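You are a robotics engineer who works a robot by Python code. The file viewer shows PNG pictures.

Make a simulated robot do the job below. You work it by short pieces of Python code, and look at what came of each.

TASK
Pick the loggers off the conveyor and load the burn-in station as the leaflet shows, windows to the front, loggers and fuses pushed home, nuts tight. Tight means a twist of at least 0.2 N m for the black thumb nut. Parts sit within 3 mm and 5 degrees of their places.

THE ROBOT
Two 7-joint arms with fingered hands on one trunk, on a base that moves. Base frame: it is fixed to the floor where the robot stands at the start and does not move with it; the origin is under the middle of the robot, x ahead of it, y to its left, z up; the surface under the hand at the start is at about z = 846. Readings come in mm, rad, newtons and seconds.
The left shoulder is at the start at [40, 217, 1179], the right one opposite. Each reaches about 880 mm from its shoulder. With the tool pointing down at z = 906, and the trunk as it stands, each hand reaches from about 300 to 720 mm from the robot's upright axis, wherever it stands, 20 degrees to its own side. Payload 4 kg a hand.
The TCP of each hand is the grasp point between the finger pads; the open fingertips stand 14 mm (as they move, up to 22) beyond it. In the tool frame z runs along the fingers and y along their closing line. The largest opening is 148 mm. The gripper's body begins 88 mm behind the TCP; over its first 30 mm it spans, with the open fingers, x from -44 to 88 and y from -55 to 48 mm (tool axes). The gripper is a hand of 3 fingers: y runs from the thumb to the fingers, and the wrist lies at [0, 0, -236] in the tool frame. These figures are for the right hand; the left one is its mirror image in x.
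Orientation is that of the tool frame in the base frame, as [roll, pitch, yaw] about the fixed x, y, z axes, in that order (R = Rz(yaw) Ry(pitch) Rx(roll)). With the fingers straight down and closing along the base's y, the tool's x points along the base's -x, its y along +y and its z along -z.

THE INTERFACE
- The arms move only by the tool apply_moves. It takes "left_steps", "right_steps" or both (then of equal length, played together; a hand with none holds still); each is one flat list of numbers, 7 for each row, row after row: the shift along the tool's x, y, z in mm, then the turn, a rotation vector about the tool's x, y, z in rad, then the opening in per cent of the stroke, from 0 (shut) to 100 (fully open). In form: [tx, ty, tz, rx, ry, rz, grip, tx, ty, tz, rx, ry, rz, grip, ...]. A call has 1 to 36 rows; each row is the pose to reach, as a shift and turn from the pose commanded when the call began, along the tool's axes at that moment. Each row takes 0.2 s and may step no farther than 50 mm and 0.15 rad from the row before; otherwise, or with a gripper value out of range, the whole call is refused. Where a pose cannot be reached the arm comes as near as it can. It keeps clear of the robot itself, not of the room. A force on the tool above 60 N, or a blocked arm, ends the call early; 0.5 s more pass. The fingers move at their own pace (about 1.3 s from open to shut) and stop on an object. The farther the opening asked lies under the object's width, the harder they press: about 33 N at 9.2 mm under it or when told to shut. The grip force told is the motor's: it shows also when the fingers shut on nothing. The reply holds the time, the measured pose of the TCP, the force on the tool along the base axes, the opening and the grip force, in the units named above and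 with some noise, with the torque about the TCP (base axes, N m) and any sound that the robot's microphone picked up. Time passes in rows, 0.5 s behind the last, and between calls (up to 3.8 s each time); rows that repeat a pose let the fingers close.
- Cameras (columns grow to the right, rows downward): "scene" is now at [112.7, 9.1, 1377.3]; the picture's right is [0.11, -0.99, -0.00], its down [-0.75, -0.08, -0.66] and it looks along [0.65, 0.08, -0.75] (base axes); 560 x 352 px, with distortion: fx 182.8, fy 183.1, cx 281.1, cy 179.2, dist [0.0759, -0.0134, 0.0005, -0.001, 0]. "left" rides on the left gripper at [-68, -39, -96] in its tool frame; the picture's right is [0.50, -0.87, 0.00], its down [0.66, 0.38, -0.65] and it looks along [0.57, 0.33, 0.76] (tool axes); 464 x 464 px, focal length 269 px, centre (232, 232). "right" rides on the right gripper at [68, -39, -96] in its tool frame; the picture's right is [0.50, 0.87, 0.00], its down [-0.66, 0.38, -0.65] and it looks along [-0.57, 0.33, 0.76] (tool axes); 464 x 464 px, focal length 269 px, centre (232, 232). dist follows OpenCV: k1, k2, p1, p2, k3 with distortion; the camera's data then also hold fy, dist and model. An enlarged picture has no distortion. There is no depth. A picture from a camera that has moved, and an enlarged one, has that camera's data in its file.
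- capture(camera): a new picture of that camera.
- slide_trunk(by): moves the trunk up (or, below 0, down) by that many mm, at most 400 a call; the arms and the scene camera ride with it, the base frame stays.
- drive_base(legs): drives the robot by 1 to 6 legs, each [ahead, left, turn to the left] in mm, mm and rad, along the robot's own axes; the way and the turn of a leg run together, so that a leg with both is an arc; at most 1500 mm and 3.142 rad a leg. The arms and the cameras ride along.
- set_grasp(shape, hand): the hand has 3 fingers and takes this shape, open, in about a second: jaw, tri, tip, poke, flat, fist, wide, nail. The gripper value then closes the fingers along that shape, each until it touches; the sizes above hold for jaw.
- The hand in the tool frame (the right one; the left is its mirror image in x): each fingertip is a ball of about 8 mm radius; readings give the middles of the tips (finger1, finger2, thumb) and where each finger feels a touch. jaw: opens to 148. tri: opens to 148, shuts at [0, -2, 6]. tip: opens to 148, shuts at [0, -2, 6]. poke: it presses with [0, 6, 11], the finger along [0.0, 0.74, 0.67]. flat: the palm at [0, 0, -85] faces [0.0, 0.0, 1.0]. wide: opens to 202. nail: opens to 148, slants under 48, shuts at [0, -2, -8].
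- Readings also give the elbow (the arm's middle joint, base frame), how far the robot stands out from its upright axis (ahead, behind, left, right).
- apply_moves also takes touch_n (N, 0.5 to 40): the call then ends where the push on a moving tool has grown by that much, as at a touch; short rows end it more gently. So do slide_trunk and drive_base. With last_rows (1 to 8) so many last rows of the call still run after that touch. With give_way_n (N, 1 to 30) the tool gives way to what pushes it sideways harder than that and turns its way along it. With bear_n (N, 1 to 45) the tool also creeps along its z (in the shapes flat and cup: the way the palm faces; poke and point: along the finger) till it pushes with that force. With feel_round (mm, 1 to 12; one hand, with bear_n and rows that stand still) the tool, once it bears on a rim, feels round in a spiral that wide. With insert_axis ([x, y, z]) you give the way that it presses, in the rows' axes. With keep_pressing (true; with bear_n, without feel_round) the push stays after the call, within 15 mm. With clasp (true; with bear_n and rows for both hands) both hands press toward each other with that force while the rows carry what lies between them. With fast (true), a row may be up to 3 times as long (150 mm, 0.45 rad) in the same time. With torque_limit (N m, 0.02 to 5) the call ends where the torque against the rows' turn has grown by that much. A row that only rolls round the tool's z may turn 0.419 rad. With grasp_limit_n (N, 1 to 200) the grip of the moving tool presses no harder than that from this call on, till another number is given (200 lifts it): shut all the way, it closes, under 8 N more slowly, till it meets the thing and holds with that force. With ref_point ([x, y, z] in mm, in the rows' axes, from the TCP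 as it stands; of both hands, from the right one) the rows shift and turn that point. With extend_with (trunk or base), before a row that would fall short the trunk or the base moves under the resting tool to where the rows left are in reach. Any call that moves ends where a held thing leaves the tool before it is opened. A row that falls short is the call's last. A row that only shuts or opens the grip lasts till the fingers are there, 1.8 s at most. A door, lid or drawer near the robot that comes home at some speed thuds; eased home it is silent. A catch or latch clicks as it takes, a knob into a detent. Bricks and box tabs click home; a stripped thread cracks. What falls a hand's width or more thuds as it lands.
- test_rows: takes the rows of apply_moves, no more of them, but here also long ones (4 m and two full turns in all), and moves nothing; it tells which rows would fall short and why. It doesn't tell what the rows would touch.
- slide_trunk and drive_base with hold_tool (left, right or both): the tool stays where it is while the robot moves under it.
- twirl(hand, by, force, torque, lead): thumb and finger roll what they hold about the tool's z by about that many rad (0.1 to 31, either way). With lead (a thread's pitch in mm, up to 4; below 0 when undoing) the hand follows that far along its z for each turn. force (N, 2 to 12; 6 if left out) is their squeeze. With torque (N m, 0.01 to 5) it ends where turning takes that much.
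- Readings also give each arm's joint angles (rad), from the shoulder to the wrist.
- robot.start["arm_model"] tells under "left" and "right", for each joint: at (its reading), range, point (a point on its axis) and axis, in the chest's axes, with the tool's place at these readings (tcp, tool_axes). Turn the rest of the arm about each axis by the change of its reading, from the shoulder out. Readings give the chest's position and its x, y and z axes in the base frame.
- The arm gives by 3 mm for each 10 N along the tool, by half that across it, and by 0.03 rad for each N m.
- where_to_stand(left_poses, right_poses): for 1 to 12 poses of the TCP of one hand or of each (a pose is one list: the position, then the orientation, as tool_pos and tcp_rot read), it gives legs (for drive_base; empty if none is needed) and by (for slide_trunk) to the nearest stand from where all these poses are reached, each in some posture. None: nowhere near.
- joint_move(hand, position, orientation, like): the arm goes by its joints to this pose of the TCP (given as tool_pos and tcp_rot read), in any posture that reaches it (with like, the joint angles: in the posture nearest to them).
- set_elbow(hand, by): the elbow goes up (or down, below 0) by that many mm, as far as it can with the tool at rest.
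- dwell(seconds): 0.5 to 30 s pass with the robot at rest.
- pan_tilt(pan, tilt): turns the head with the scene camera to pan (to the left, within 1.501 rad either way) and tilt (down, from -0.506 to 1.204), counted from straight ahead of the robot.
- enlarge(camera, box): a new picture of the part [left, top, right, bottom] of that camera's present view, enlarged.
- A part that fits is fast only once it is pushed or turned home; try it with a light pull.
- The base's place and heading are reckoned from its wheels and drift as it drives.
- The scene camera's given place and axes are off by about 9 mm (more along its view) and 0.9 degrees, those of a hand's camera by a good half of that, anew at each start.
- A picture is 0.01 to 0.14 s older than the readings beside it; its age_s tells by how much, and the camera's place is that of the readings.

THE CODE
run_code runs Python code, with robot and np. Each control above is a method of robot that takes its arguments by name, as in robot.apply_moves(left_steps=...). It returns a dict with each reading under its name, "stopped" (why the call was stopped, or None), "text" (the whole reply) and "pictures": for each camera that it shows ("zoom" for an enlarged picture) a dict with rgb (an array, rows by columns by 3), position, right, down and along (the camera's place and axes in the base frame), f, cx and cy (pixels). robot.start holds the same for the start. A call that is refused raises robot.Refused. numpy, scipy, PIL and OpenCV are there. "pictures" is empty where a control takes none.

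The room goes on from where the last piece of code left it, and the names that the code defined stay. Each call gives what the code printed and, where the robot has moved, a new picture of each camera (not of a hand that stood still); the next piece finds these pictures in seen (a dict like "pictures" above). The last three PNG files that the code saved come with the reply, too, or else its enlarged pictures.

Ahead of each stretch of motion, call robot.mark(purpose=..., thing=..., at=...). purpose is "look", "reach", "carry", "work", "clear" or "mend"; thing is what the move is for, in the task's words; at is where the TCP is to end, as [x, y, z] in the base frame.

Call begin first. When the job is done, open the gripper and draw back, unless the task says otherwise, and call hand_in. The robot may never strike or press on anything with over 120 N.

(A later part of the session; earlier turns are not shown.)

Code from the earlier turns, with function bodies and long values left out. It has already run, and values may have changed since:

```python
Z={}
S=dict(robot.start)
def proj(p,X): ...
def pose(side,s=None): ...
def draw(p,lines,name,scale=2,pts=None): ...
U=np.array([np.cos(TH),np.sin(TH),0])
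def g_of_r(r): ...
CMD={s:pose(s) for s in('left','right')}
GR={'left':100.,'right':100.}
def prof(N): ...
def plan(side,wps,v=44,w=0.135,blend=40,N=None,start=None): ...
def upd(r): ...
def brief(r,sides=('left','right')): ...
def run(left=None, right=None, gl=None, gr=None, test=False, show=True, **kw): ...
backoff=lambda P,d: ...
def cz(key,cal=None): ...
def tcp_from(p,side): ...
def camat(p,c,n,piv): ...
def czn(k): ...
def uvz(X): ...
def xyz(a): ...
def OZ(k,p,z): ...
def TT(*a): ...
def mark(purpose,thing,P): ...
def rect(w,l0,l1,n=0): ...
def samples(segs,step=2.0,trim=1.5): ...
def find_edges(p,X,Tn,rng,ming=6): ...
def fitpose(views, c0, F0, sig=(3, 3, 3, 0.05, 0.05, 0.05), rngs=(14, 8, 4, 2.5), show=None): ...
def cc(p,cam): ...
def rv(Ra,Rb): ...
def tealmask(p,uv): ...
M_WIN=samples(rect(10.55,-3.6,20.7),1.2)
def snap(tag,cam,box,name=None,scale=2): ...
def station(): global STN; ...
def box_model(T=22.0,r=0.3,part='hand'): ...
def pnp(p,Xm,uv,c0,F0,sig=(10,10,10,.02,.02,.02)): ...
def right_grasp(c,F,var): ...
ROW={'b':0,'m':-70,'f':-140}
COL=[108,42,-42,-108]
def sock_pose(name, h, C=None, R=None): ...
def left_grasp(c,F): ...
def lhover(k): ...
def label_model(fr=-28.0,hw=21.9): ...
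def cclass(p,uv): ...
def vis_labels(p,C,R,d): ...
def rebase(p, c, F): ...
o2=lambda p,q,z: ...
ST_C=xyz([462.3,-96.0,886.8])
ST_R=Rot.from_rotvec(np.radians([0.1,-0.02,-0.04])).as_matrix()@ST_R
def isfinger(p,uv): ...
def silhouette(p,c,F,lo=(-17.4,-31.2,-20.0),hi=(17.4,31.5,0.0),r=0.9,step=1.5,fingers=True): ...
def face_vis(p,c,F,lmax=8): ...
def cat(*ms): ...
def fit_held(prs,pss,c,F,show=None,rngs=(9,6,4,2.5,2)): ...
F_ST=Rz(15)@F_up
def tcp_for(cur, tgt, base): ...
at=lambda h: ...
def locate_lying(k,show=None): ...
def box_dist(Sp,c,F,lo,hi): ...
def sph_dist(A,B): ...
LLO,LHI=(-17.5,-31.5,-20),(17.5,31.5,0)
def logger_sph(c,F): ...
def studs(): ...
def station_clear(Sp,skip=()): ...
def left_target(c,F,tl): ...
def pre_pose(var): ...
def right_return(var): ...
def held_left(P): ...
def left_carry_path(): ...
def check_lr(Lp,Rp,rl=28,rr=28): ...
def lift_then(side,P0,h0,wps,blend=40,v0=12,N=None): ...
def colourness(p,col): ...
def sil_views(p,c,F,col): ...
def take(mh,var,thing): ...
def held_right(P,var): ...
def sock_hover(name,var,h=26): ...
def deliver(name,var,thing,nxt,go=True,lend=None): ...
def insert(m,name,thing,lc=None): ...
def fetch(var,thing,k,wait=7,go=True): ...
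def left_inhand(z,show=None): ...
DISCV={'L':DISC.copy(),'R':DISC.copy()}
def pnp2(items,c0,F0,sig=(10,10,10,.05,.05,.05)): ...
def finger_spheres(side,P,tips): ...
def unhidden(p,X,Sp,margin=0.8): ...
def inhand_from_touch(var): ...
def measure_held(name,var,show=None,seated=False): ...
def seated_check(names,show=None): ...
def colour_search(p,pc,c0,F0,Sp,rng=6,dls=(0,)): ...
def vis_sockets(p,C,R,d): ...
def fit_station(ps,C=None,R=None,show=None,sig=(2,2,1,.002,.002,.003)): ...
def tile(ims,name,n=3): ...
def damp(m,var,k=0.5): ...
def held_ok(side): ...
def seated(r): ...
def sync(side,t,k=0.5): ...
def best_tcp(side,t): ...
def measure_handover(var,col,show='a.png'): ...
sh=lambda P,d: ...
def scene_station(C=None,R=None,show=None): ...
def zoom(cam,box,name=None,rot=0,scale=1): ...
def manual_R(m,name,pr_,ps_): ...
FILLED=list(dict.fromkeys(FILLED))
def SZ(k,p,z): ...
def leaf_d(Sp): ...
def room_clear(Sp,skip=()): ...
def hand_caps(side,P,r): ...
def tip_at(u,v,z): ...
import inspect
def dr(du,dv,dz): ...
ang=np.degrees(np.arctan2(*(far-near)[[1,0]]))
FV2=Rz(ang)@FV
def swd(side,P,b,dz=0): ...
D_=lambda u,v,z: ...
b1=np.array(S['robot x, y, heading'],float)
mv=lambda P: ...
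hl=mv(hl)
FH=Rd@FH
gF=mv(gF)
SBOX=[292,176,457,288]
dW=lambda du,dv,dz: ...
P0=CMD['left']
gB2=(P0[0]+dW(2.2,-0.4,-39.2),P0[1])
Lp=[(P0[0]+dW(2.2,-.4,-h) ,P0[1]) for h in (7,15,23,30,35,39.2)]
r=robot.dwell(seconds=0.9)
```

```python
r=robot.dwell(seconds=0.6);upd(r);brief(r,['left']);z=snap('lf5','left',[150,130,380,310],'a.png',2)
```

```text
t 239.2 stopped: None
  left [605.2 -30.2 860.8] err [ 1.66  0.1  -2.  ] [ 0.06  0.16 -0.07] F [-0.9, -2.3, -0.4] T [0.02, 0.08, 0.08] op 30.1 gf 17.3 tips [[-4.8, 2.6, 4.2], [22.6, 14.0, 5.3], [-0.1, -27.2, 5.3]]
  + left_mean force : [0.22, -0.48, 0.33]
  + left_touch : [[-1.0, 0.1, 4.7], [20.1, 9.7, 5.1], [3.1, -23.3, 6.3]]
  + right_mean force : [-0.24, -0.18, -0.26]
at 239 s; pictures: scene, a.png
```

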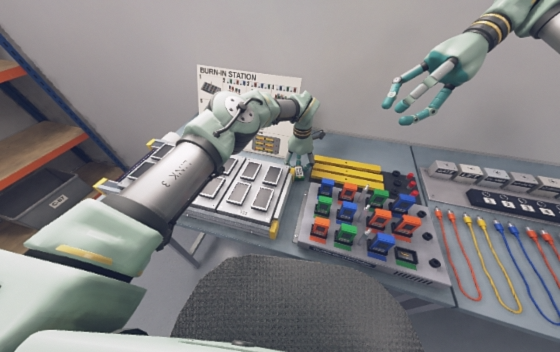

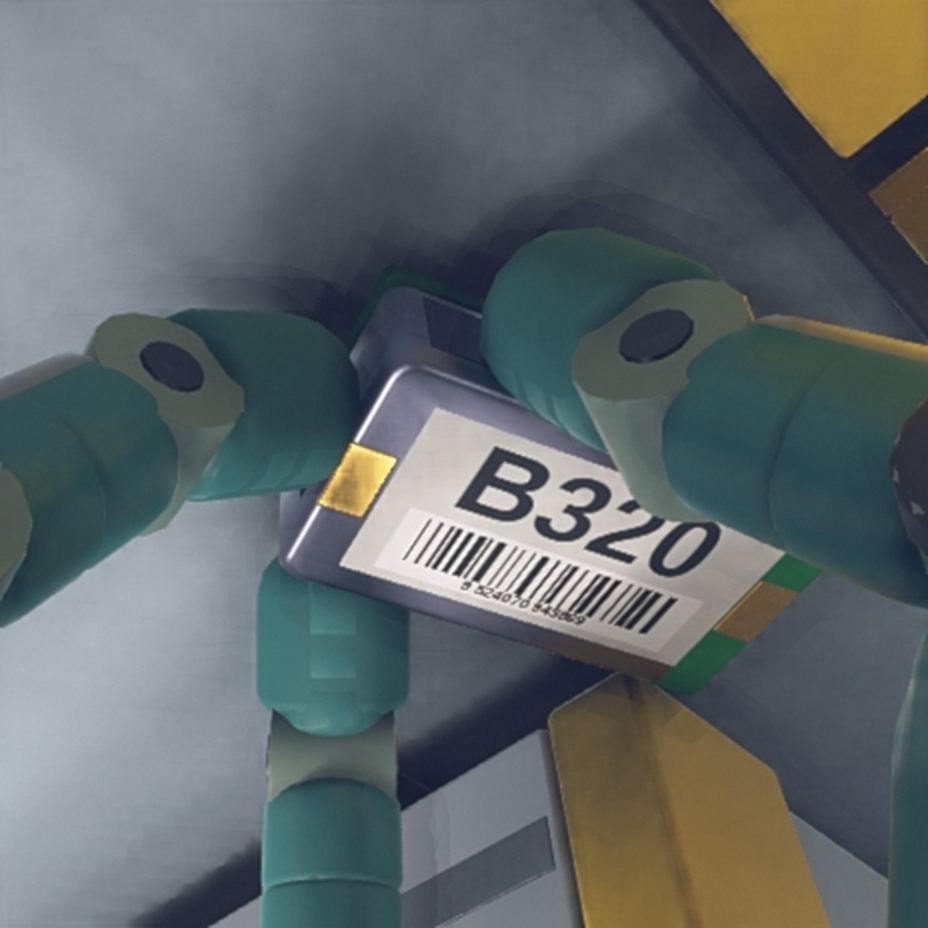

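```python
dirF=dW(np.cos(np.radians(ang)),np.sin(np.radians(ang)),0);cF3=xyz([595.2,128.7,866])-31.3*dirF
pk3=[(537,310),(450,483),(775,606),(501,366),(471,430),(460,348),(427,411)]
XB=np.array([FV2.T@(xyz(SZ('lf3',p,866))-cF3) for p in pk3]);print(XB.round(1))
pk5=np.array([(436,407),(341,567),(673,667),(397,457),(361,519),(355,444),(317,504)],float)
c5,F5,e=pnp(cz('lf5'),XB,(pk5+.5)/2,cF3,FV2,sig=(10,10,3,.05,.05,.1));t5,R5=tcp_from(Z['lf5'],'left')
print(e.round(2),uvz(c5),rv(F5,FV2),'in hand',F5.T@(c5-t5))
inB=(R5.T@(c5-t5),R5.T@F5)
cLu=hl[0]+FH@[0.5,20.5,2.5]
RB=FH@inB[1].T;hlB=(cLu-RB@inB[0],RB);print(hlB,hl)
P0=CMD['left'];first=[(P0[0]+dW(*d),P0[1]) for d in((2,-2,2),(5,-5,8),(7,-6,22),(7,-6,45))]
Lp=first+plan('left',[(first[-1][0]+dW(-10,0,60),first[-1][1]),hlB],start=first[-1],blend=40)
def lsph(P):
    c=P[0]+P[1]@inB[0];F=P[1]@inB[1]
    return np.array([np.r_[c+F@[x,y,-10],10] for x in(-9,9) for y in(-22,0,23)])
print(len(Lp),[room_clear(hand_caps('left',P,28),('table',)) for P in Lp],[room_clear(lsph(P),('table',)) for P in Lp],sep='\n')
gFh=backoff(gF,45)
Rp=[CMD['right']]*4+plan('right',[gFh],N=len(Lp)-4)
print('hands',[round(sph_dist(np.r_[hand_caps('left',a,28),lsph(a)],hand_caps('right',b,28))) for a,b in zip(Lp,Rp)])
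print('at grasp',sph_dist(hand_caps('left',hlB,28),hand_caps('right',gF,28)),'station',[round(station_clear(hand_caps('right',b,28))) for b in Rp[-3:]+[gF]])
print(round(swd('left',hlB,b1)),round(swd('right',gF,b1)),round(swd('right',gFh,b1)))
rt=run(Lp,Rp+[backoff(gF,20),gF],0,GR['right'],test=True)
```

```text
[[ 12.7 -24.6   0. ]
 [-12.9 -24.5   0. ]
 [-12.9  24.1   0. ]
 [  4.6 -25.4   0. ]
 [ -4.8 -25.2   0. ]
 [  4.7 -30.8   0. ]
 [ -4.6 -31.1   0. ]]
[ 0.28 -0.34 -0.35  0.14 -0.03  0.01 -0.19  1.18  1.2  -0.09 -0.9  -0.17  0.01 -0.7 ] [562.38 117.28 864.9 ] [ 1.   -1.5   0.43] in hand [-0.62 30.37  4.7 ]
(array([ 426.32,  -49.66, 1036.52]), array([[-0.32, -0.9 ,  0.31],
       [-0.75,  0.04, -0.66],
       [ 0.58, -0.44, -0.69]])) (array([ 427.51,  -55.07, 1045.05]), array([[-0.71,  0.65,  0.29],
       [ 0.36,  0.68, -0.65],
       [-0.61, -0.35, -0.71]]))
22
[('rail', 10), ('bars', 11), ('bars', 15), ('bars', 29), ('rail', 33), ('rail', 40), ('pallets', 41), ('pallets', 43), ('pallets', 48), ('pallets', 55), ('pallets', 58), ('pallets', 57), ('pallets', 60), ('loggers', 62), ('loggers', 61), ('loggers', 62), ('loggers', 64), ('loggers', 69), ('loggers', 72), ('loggers', 73), ('loggers', 71), ('loggers', 71)]
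[('stop', 13), ('stop', 14), ('stop', 15), ('stop', 15), ('stop', 12), ('stop', 26), ('stop', 44), ('stop', 52), ('stop', 55), ('loggers', 52), ('loggers', 50), ('loggers', 51), ('loggers', 55), ('loggers', 59), ('loggers', 62), ('loggers', 64), ('loggers', 66), ('loggers', 69), ('loggers', 73), ('loggers', 78), ('loggers', 82), ('loggers', 82)]
hands [152, 149, 145, 142, 139, 139, 142, 135, 129, 123, 113, 104, 96, 88, 82, 74, 63, 53, 45, 38, 35, 33]
at grasp 21.902155079818765 station [127, 125, 124, 92]
343 534 555
every row is in reach
at 239 s; pictures: scene
```

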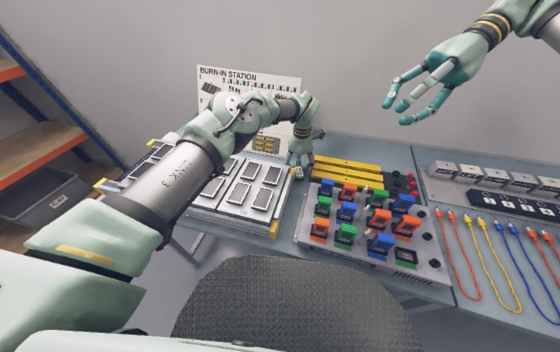

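```python
mark('carry','green logger',hlB)
r=run(Lp,Rp,0,GR['right'])
zl=snap('lf6','left',[150,130,380,310],'a.png',2);zr=snap('rf6','right',[130,60,330,290],'b.png',2)
```

```text
t 245.0 stopped: None
  left [ 426.8  -49.3 1035.6] err [ 0.48  0.36 -0.92] [-0.11  0.01  0.01] F [0.5, -0.8, -1.5] T [0.04, -0.01, -0.03] op 30.3 gf 14.3 tips [[-2.6, 0.6, 2.5], [21.8, 13.3, 5.3], [0.1, -24.8, 5.4]]
  right [ 461.9 -127.7 1103.5] err [-0.54 -2.29 -0.07] [ 0.08 -0.14 -0.13] F [-0.6, 0.2, -0.5] T [-0.02, -0.05, -0.02] op 41.5 gf 0.1 tips [[23.5, 13.8, 6.4], [-24.7, 14.1, 6.0], [0.4, -29.0, 5.2]]
  + left_touch : [[2.6, -2.5, 4.6], [19.8, 8.9, 4.7], [1.7, -22.2, 5.1]]
  + left joints allow a turn about the tool's z of : [5.585, -2.443]
  + right joints allow a turn about the tool's z of : [3.316, -2.618]
at 245 s; pictures: scene, right, left, a.png, b.png
```

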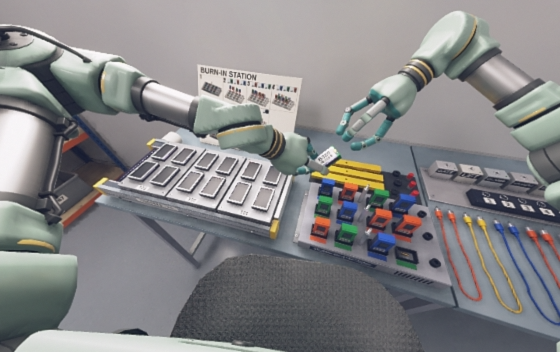

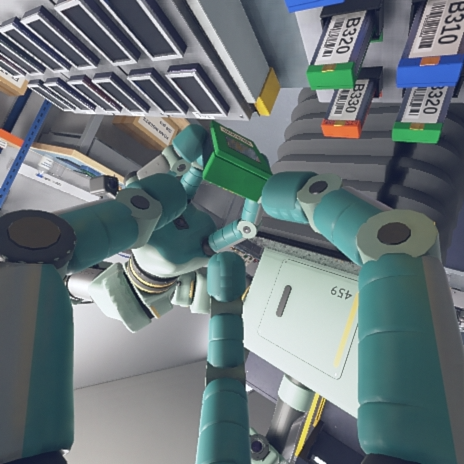

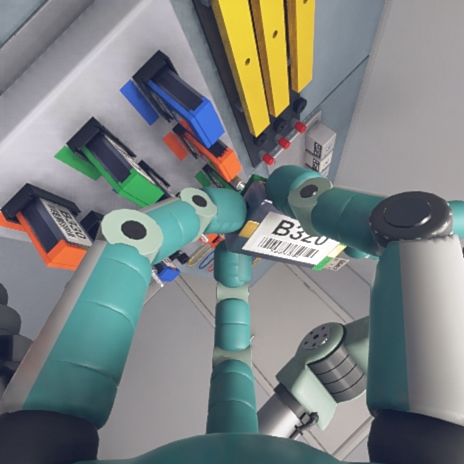

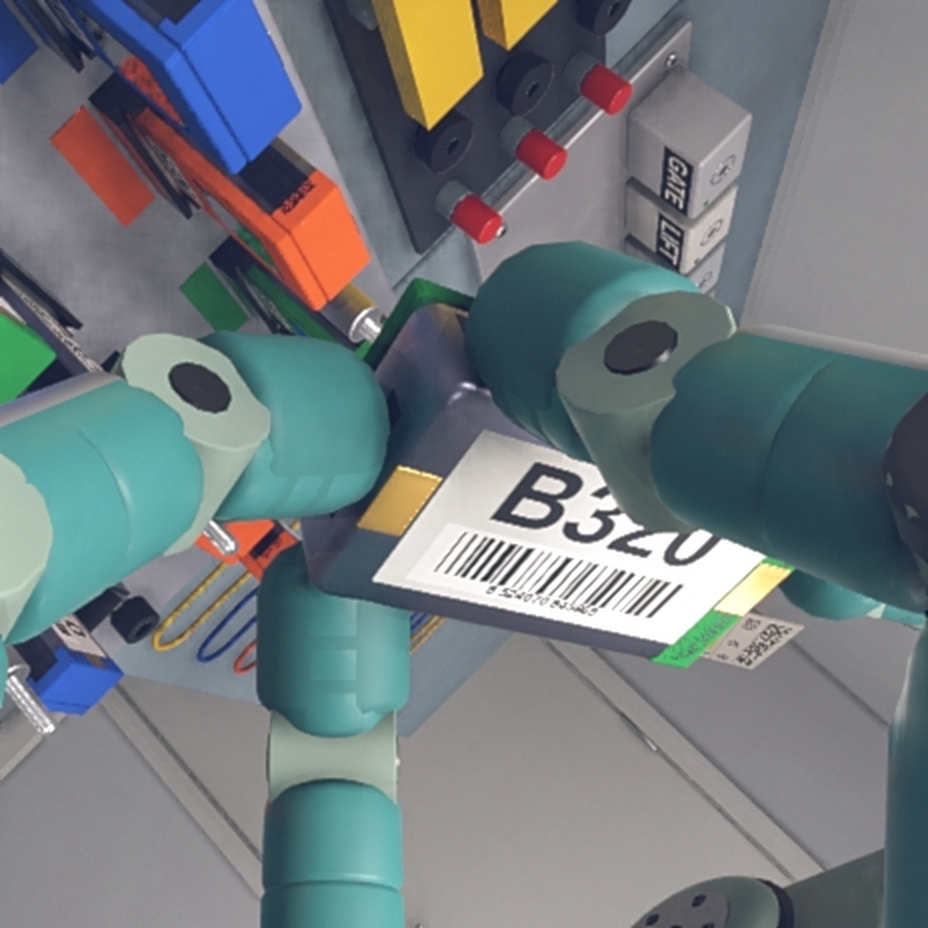

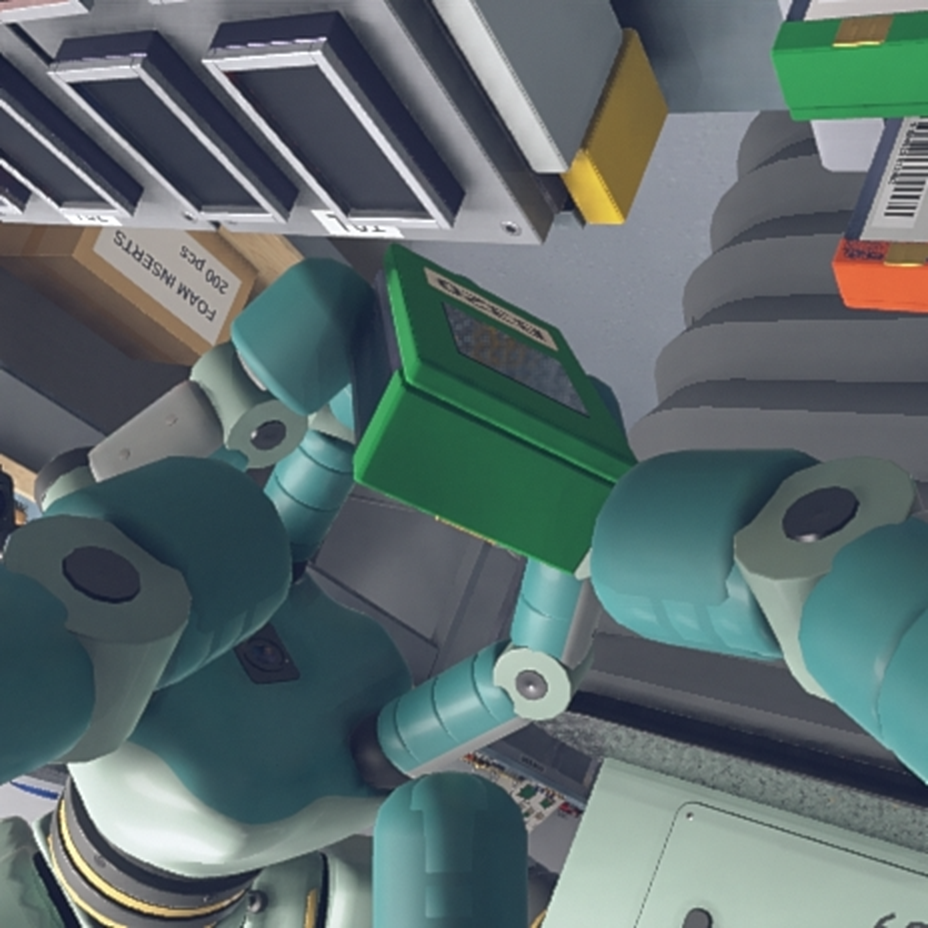

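```python
pk6=np.array([(484,431),(372,581),(668,645),(443,479),(401,536),(397,466),(356,526)],float)
t6,R6=tcp_from(Z['lf6'],'left')
c6,F6,e=pnp(cz('lf6'),XB,(pk6+.5)/2,t6+R6@inB[0],R6@inB[1],sig=(10,10,10,.2,.2,.2));print(e.round(1),'in hand',(R6@inB[1]).T@(c6-t6),rv((R6@inB[1]).T@F6,np.eye(3)))
FLIP=np.diag([-1,1,-1]);cr,Fr=c6+F6@[0,0,-20],F6@FLIP
XC=np.array([(17.4,31.4,-.4),(-17.4,31.4,-.4),(17.2,31.3,-19.8),(-17.2,31.3,-19.8),(17.4,-31.2,-.4),(-17.4,-31.2,-.4)])
print((proj(cz('rf6'),cr+XC@Fr.T)*2-.5).round())
print(M_WIN[0].min(0),M_WIN[0].max(0))
zr=snap('rf7','right',[190,105,290,205],'b.png',2);zs=snap('sf7','scene',[295,125,365,180],'a.png',2)
```

```text
[ 0.4 -0.8 -0.1  0.2  0.2 -0.  -1.7  0.5 -0.4  0.   1.2  1.   0.4 -0.9] in hand [-1.73 34.75  1.91] [-9.68 -1.18  3.29]
[[617. 476.]
 [407. 373.]
 [549. 580.]
 [348. 493.]
 [543. 343.]
 [381. 258.]]
[-10.55  -3.6    0.  ] [10.55 20.7   0.  ]
at 245 s; pictures: b.png, a.png
```

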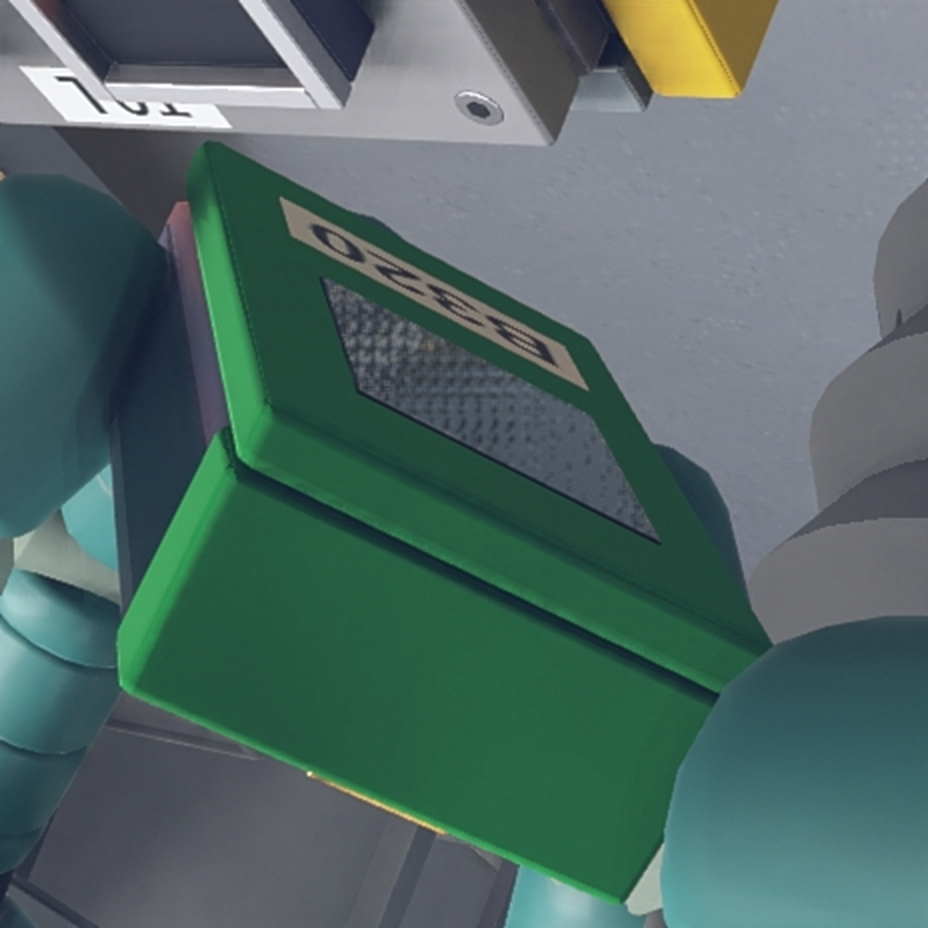

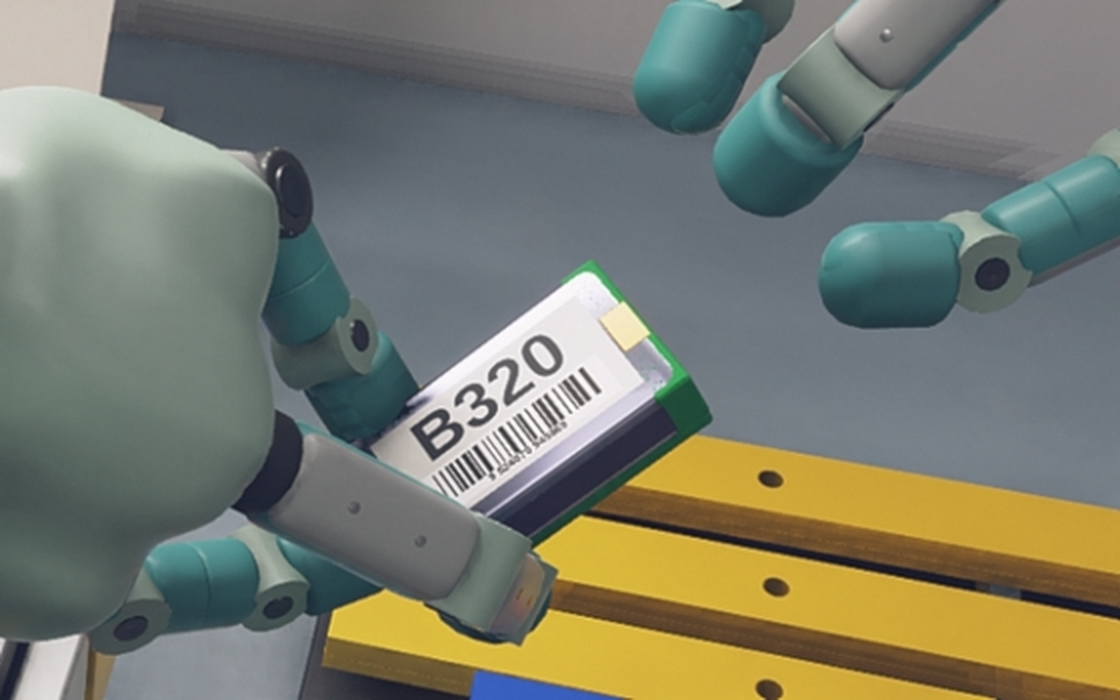

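```python
XR=[(-10.55,-3.6,0),(-10.55,20.7,0),(10.55,20.7,0),(10.55,-3.6,0),(-12.27,-21.8,0),(-12.27,-10.9,0),(12.27,-10.9,0),(12.27,-21.8,0),(-17.2,31.3,-19.8),(17.2,31.3,-19.8)]
pR=[(319,277),(358,391),(662,544),(587,411),(279,196),(293,237),(588,391),(564,345),(120,689),(623,904)]
c7,F7,e=pnp2([(cz('rf7'),XR,pR,1)],cr,Fr,sig=(5,5,5,.03,.03,.03));print(e.round(1),Fr.T@(c7-cr),rv(Fr.T@F7,np.eye(3)))
tr=tcp_from(Z['rf7'],'right');meas=sync('right',tr[0])
g=right_grasp(c7+(meas-tr[0]),F7,'F');print(g,gF,rv(g[1],gF[1]))
Rp=plan('right',[backoff(g,22),g],v=16,blend=12)
lg=(c7,F7)
print(len(Rp),[round(box_dist(hand_caps('right',P,28),c7,F7,LLO,LHI)) for P in Rp],[round(sph_dist(hand_caps('right',P,28),hand_caps('left',CMD['left'],25))) for P in Rp])
rt=run(None,Rp,None,GR['right'],test=True)
```

```text
[ 1.9 -0.6  1.2 -2.1 -2.5 -4.4  0.2  0.5 -0.1  0.7 -0.9 -0.5  0.7 -0.1 -0.1  0.8  2.3  3.2 -2.8  2.7] [-1.18  8.57  5.07] [ 0.31 -0.45  0.76]
(array([ 452.56, -104.2 , 1069.64]), array([[ 0.26, -0.92, -0.29],
       [-0.51, -0.39,  0.77],
       [-0.82, -0.05, -0.57]])) (array([ 448.86,  -95.55, 1072.77]), array([[ 0.28, -0.91, -0.3 ],
       [-0.62, -0.41,  0.66],
       [-0.73,  0.  , -0.68]])) [ 8.8   0.49 -1.18]
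4 [19, 9, 6, 6] [63, 52, 38, 32]
every row is in reach
at 245 s; pictures: scene
```

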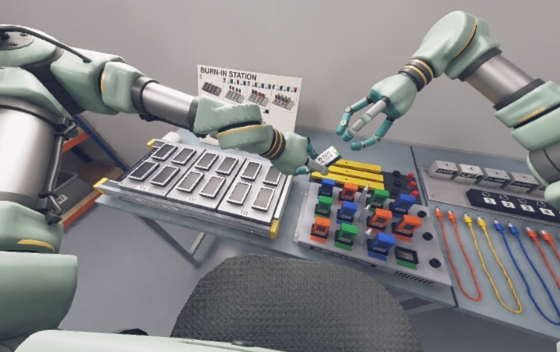

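```python
print(DISCV,{k:FH.T@v for k,v in DISCV.items()})
ps=cz('sf7');tR=best_tcp('right',tr[0]);tips=tR+np.array(S['right_fingertips'])@tr[1].T
print('tips proj',(proj(ps,tips)*2-.5).round())
XS=np.array([(12.9,24.1,-20),(-12.9,24.1,-20),(17.2,31.3,-19.8),(-17.2,31.3,-19.8),(17.4,31.4,-.4),(-17.4,31.4,-.4)])
for nm,(c,F) in dict(left=(cr,Fr),right=(c7,F7)).items(): print(nm,(proj(ps,c+XS@F.T)*2-.5).round().tolist())
print('left tips',(proj(ps,best_tcp('left',t6)+np.array(S['left_fingertips'])@R6.T)*2-.5).round())
print('mm per px',np.linalg.norm(cr-ps['position'])/ps['f']/2, 'view dir in logger frame',Fr.T@(cr-ps['position'])/np.linalg.norm(cr-ps['position']))
print(tR-tr[0],best_tcp('left',t6)-t6)
```

```text
{'L': array([ 1.55, -6.29, -1.98]), 'R': array([ 3.06, -5.5 , -3.18])} {'L': array([-1.14,  3.11, -5.91]), 'R': array([ 0.55,  2.18, -6.68])}
tips proj [[860. 278.]
 [772. 170.]
 [691. 102.]]
left [[622.0, 395.0], [554.0, 309.0], [666.0, 388.0], [574.0, 273.0], [694.0, 433.0], [603.0, 318.0]]
right [[665.0, 375.0], [594.0, 291.0], [709.0, 367.0], [614.0, 255.0], [735.0, 412.0], [641.0, 300.0]]
left tips [[357. 548.]
 [469. 592.]
 [377. 435.]]
mm per px 0.2125288978425726 view dir in logger frame [-0.54 -0.01  0.84]
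[-0.55  0.36  0.68] [ 0.76 -0.25  0.31]
at 245 s; pictures: none, as the robot has not moved
```

```python
offp=np.mean(np.array([(868,273),(770,160),(688,83)])-(proj(ps,tr[0]+np.array(S['right_fingertips'])@tr[1].T)*2-.5),0);print(offp)
pS=np.array([(644,378),(568,291),(690,376),(590,260),(713,420)])-offp
c8,F8,e=pnp2([(cz('rf7'),XR,pR,.5),(ps,XS[:5],pS,1)],cr,Fr,sig=(5,5,5,.03,.03,.03));print(e.round(1),Fr.T@(c8-cr),rv(Fr.T@F8,np.eye(3)))
P,Tn=silhouette(cz('rf7'),c8,F8,hi=(17.4,31.5,-0.35),fingers=False)
draw(cz('rf7'),[],'b.png',2,pts=proj(cz('rf7'),c8+np.r_[P[::3],np.array(XR)]@F8.T))
g=right_grasp(c8+(meas-tr[0]),F8,'F');g=(g[0]-F8[:,1]*0.7,g[1])
Rp=plan('right',[backoff(g,22),g],v=16,blend=12)
print(len(Rp),[round(box_dist(hand_caps('right',P,28),c8,F8,LLO,LHI)) for P in Rp],[round(sph_dist(hand_caps('right',P,28),hand_caps('left',CMD['left'],25))) for P in Rp])
rt=run(None,Rp,None,GR['right'],test=True)
```

```text
[  0.83 -12.31]
[ 1.6  0.7  0.3  0.7 -3.8 -2.1 -1.  -0.   1.3  0.9  0.6  0.6 -0.5 -0.6 -0.4 -0.3  2.9  0.9 -3.8 -1.6 -0.1  1.8  2.9  2.5 -1.1 -1.2  1.4 -0.   1.4 -1.7] [0.23 3.5  3.89] [-0.66 -0.72  0.74]
4 [23, 10, 6, 6] [61, 48, 32, 26]
every row is in reach
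at 245 s; pictures: scene, b.png
```

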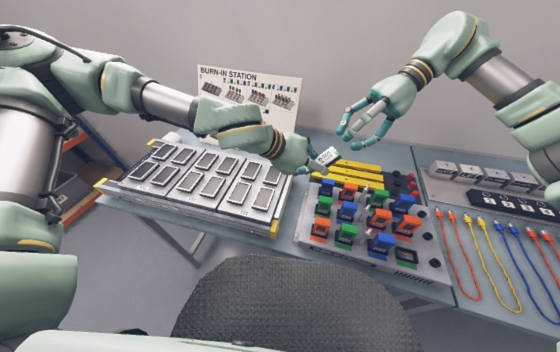

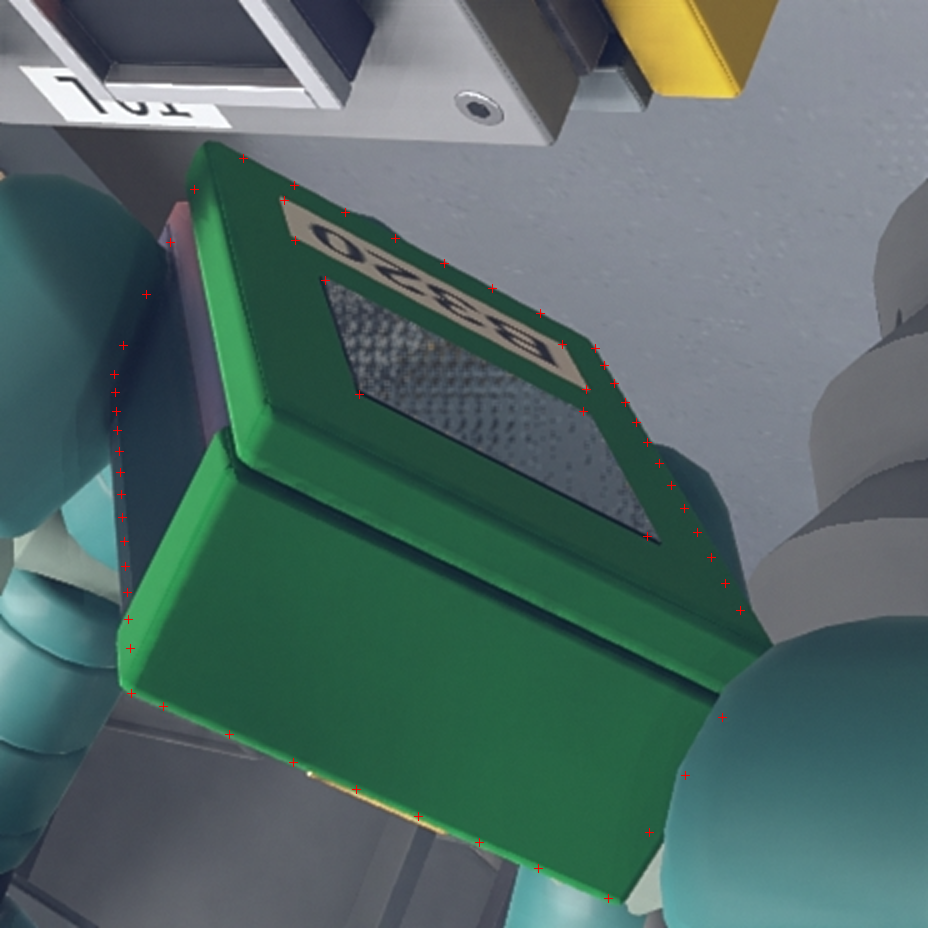

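```python
mark('reach','green logger',g)
r=run(None,Rp+[g],None,[GR['right']]*len(Rp)+[0])
print('left',S['left_gripper_force'],S['left_fingertips'],S['left_ft_force'],held_ok('right'))
zs=snap('sf8','scene',[295,125,365,180],'a.png',2)
```

```text
t 247.5 stopped: None
  right [ 450.1 -100.4 1067.7] err [ 0.99 -1.07  0.19] [ 0.06  0.16 -0.13] F [-0.2, 0.7, -0.1] T [-0.04, 0.02, -0.02] op 23.3 gf 17.7 tips [[16.1, 7.9, 5.7], [-14.0, 7.8, 5.5], [-0.5, -16.9, 6.1]]
  + left_touch : [[3.5, -1.2, 4.5], [18.8, 10.2, 5.1], [2.4, -22.2, 5.1]]
  + right_touch : [[11.5, 7.9, 4.6], [-8.8, 7.9, 4.3], [0.5, -11.6, 4.7]]
  + right joints allow a turn about the tool's z of : [3.316, -2.618]
left 14.2 [[-2.6, 0.6, 2.5], [22.4, 14.3, 4.4], [0.1, -24.8, 5.4]] [-0.4, -0.8, 0.4] True
at 248 s; pictures: scene, right, a.png
```

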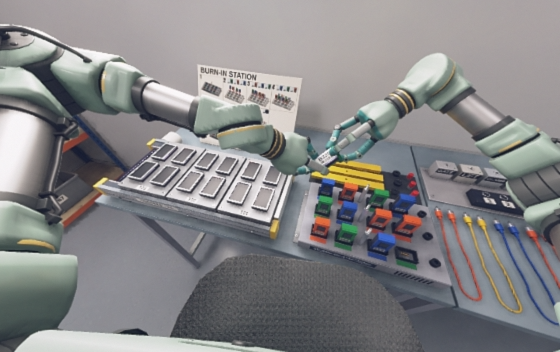

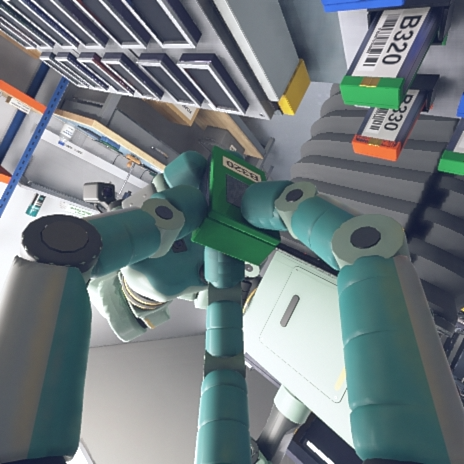

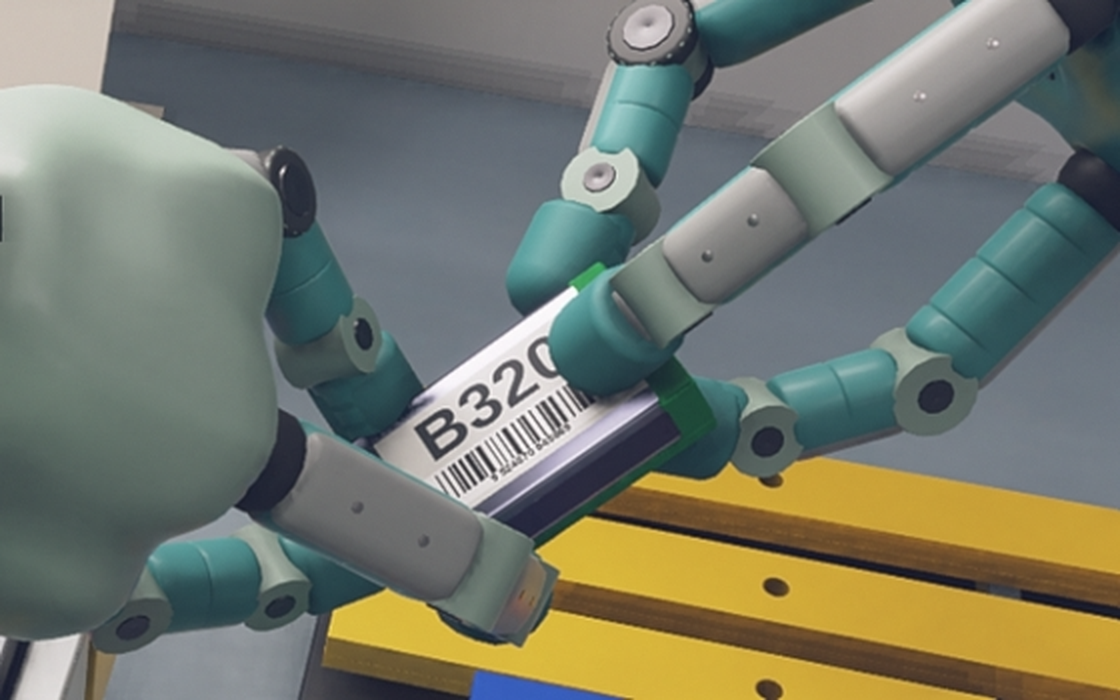

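```python
lend=(np.array([450,130,1105.]),CMD['left'][1])
print(FILLED,round(swd('left',lend,b1)),round(swd('right',sock_hover('f3','F'),b1)))
r=deliver('f3','F','green logger',None,lend=lend)
```

```text
['b1', 'b0', 'b2', 'b3', 'm1', 'm0', 'm2', 'm3', 'f1', 'f0', 'f2'] 353 282
11 26 left clearance [5, 5, 5, 14, 24, 49, 84, 125, 170, 204, 224, 236, 248, 261, 274, 286, 296, 307, 319, 331, 345, 359, 371, 368, 368, 369] station clearance [75, 75, 75, 75, 75, 73, 73, 72, 70, 68, 66, 63, 58, 48, 43, 44, 49, 56, 59, 61, 62, 61, 52, 31, 31, 31]
every row is in reach
t 254.2 stopped: None
  left [ 449.2  131.2 1102.8] err [-0.8  1.2 -2.2] [-0.04  0.03 -0.13] F [0.0, 0.4, 0.8] T [-0.01, -0.01, 0.0] op 55.2 gf 0.0 tips [[-31.1, 18.2, 5.7], [30.7, 17.5, 6.1], [-0.1, -36.7, 6.1]]
  right [ 257.  -286.5  972.4] err [-0.55 -0.4  -1.01] [0.02 0.11 0.1 ] F [0.4, -0.5, 0.7] T [0.02, 0.03, -0.02] op 23.3 gf 17.6 tips [[14.9, 8.3, 4.8], [-14.0, 7.8, 5.5], [-0.2, -15.5, 3.5]]
  + right_touch : [[9.4, 9.5, 5.3], [-9.7, 8.0, 5.5], [-0.9, -11.1, 4.2]]
  + left joints allow a turn about the tool's z of : [3.665, -2.269]
  + right joints allow a turn about the tool's z of : [1.222, -5.411]
at 254 s; pictures: scene, right, left
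```

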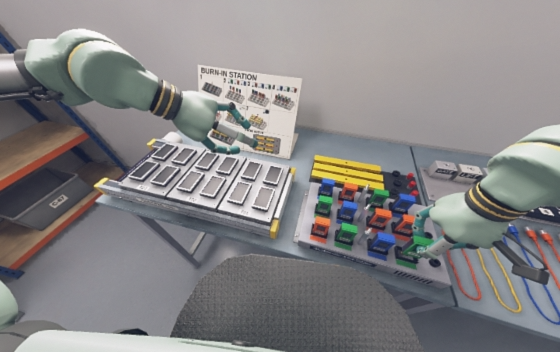

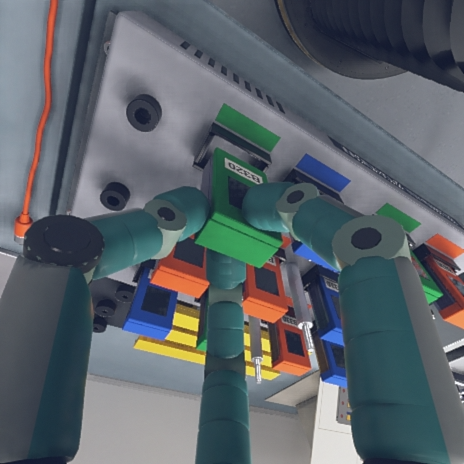

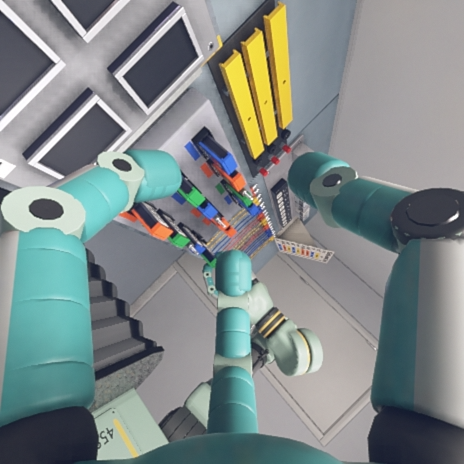

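```python
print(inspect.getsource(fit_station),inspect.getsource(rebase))
zw=snap('rf9w','right',[90,20,464,300]);zr=snap('rf9','right',[170,95,310,275],'a.png',2)
zs2=snap('sf9w','scene',SBOX);zs=snap('sf9','scene',[385,225,445,275],'b.png',2)
pr=[cz('rf9w'),cz('rf9')];cs,Fs,q1=fit_station(pr);print(uvz(cs),rv(Fs,ST_R),q1)
cs2,Fs2,q2=fit_station([cz('sf9w'),cz('sf9')],ST_C+2*U);print(uvz(cs2),rv(Fs2,ST_R),q2)
```

```text
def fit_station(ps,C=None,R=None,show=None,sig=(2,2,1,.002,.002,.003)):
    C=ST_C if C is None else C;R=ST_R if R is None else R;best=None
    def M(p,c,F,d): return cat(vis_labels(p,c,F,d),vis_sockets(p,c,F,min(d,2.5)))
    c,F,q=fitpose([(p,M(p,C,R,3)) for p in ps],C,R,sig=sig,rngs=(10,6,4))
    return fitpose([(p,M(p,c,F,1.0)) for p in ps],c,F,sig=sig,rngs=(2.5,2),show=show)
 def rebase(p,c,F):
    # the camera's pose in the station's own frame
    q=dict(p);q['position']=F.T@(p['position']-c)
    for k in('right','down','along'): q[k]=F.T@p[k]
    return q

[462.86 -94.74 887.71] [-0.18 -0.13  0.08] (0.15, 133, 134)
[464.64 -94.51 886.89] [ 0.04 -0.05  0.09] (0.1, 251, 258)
at 254 s; pictures: a.png, b.png
```

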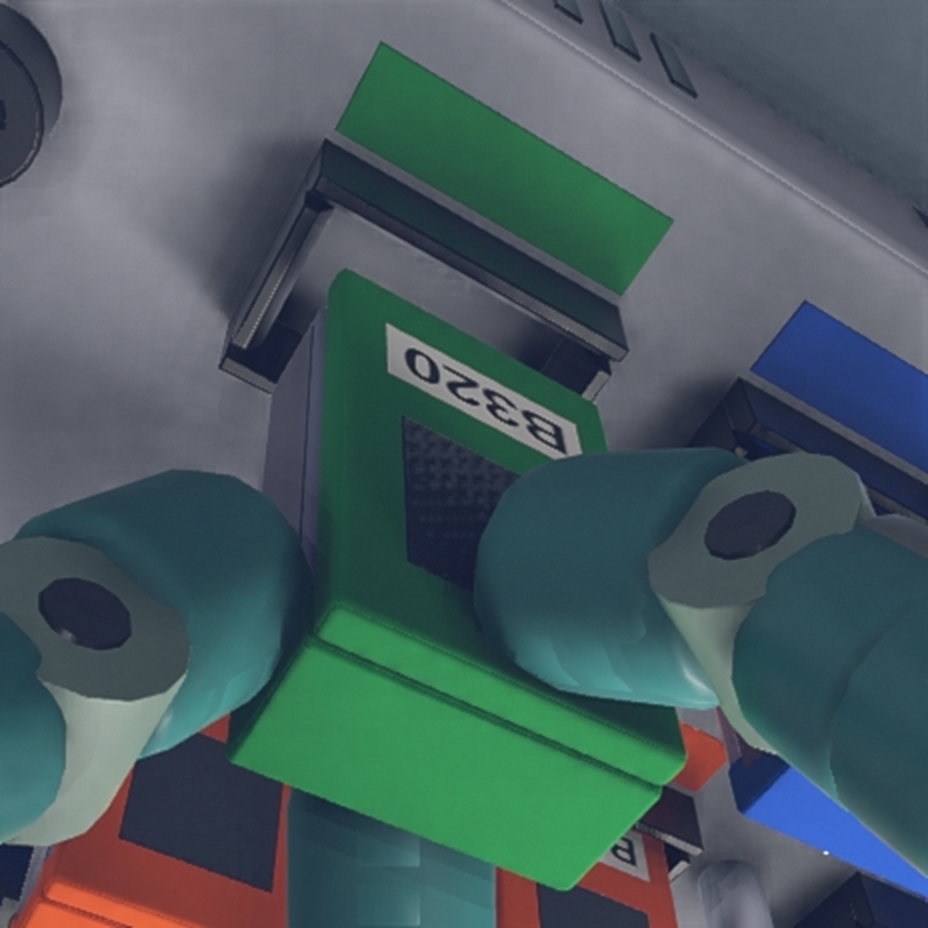

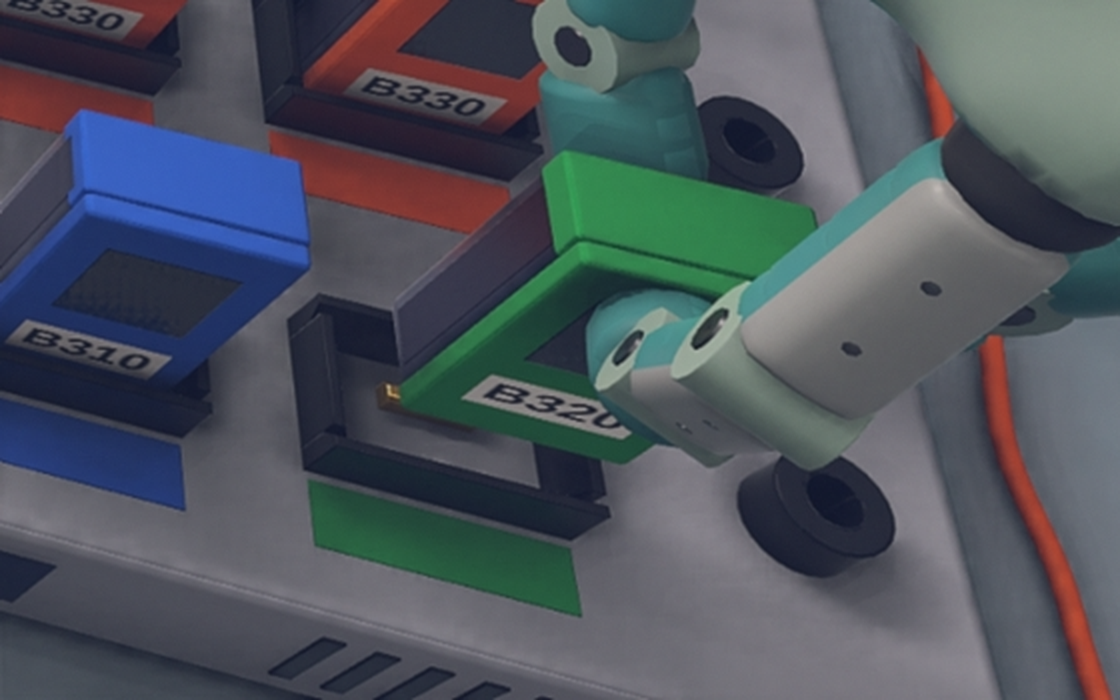

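```python
a=rebase(cz('rf9'),cs,Fs);s_=rebase(cz('sf9'),cs2,Fs2);t,R=tcp_from(Z['rf9'],'right');c0,F0=held_right((t,R),'F');c0s,F0s=Fs.T@(c0-cs),Fs.T@F0
itR=(a,[(-12.27,-21.8,0),(-12.27,-10.9,0),(12.27,-21.8,0),(-10.55,-3.6,0),(-10.55,20.7,0),(-17.4,-31.2,-.4),(17.4,-31.2,-.4),(-17.2,31.3,-19.8),(17.2,31.3,-19.8)],[(386,323),(388,372),(575,425),(402,415),(407,561),(343,266),(597,404),(229,761),(566,892)],.7)
itS=(s_,[(12.27,-10.9,0),(12.27,-21.8,0),(-12.27,-21.8,0),(10.55,-3.6,0),(17.4,-31.2,-.4),(-17.4,-31.2,-.4),(17.2,31.3,-19.8),(-17.2,31.3,-19.8)],[(494,374),(462,398),(621,441),(526,358),(402,408),(623,464),(562,151),(812,207)],1)
c,F,e=pnp2([itR,itS],c0s,F0s);bot=c+F@[0,-31.2,-10]-[ROW['f'],COL[3],0];print(e.round(1),'\n foot',bot,'tilt',rv(F,F_ST))
m=dict(cur=(cs+Fs@c,Fs@F),cs=cs,Fs=Fs,tcp=(t,R),bot=bot)
print('in hand',F0.T@(m['cur'][0]-c0))
```

```text
[ 0.4  0.5  0.2  0.2 -0.7 -0.6  0.9  0.3  1.3 -1.1  0.6  0.8  0.   0.4  0.9  0.4 -2.1 -1.1 -0.4  0.3  0.2  0.2 -0.2 -1.3 -0.2  1.4  1.3  0.   0.9  0.   3.1
 -0.6 -2.7 -0.9] 
 foot [-2.18  0.23 28.17] tilt [-1.69 -0.01 -0.6 ]
in hand [ 1.72  3.86 -0.05]
at 254 s; pictures: none, as the robot has not moved
```

```python
r=insert(damp(m,'F',.8),'f3','green logger');print(seated(r))
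```

```text
t 257.2 stopped: stopped in row 12 (right hand): the force on the tool changed by as much as was asked; the commanded pose now lies on the row's line, as far along as the tool got
  right [ 258.4 -288.7  944.3] err [-0.48 -0.7   8.13] [-0.17  0.1  -0.42] F [0.4, 1.1, 1.9] T [-0.02, 0.03, -0.02] op 23.3 gf 24.9 tips [[15.3, 8.9, 4.0], [-14.0, 7.8, 5.5], [-0.2, -15.5, 3.5]]
  + right_touch : [[10.4, 9.1, 4.6], [-9.3, 7.6, 4.8], [0.1, -11.0, 4.5]]
  + right joints allow a turn about the tool's z of : [1.222, -5.411]
  + heard : snap
  + stopped in row 12 (right hand) : the force on the tool changed by as much as was asked; the commanded pose now lies on the row's line, as far along as the tool got
height of foot by the arm [-0.46 -0.71 -0.37] heard snap
True
at 257 s; pictures: scene, right
```

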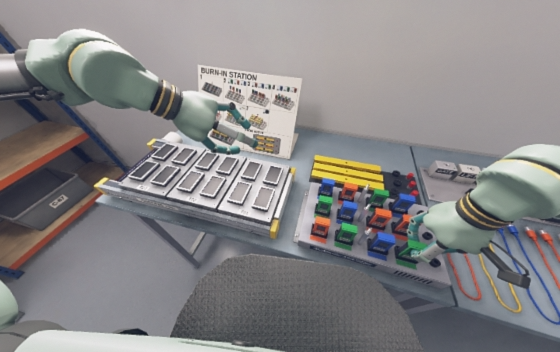

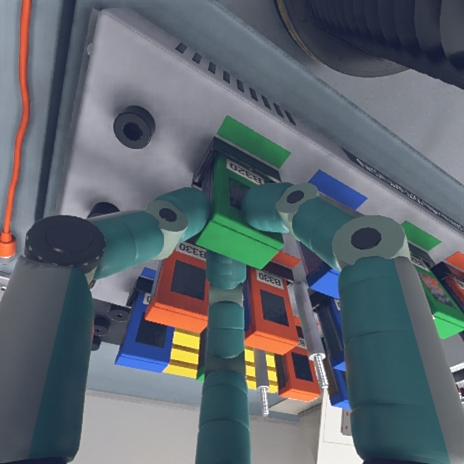

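```python
FILLED.append('f3')
snap('rh1w','right',[90,20,464,300]);snap('rh1','right',[100,95,170,165],'a.png',2)
snap('sh1w','scene',SBOX);snap('sh1','scene',[378,160,430,205],'b.png',2)
snap('lh1','left',[250,115,315,180],'c.png',2)
```

```text
at 257 s; pictures: a.png, b.png, c.png
```

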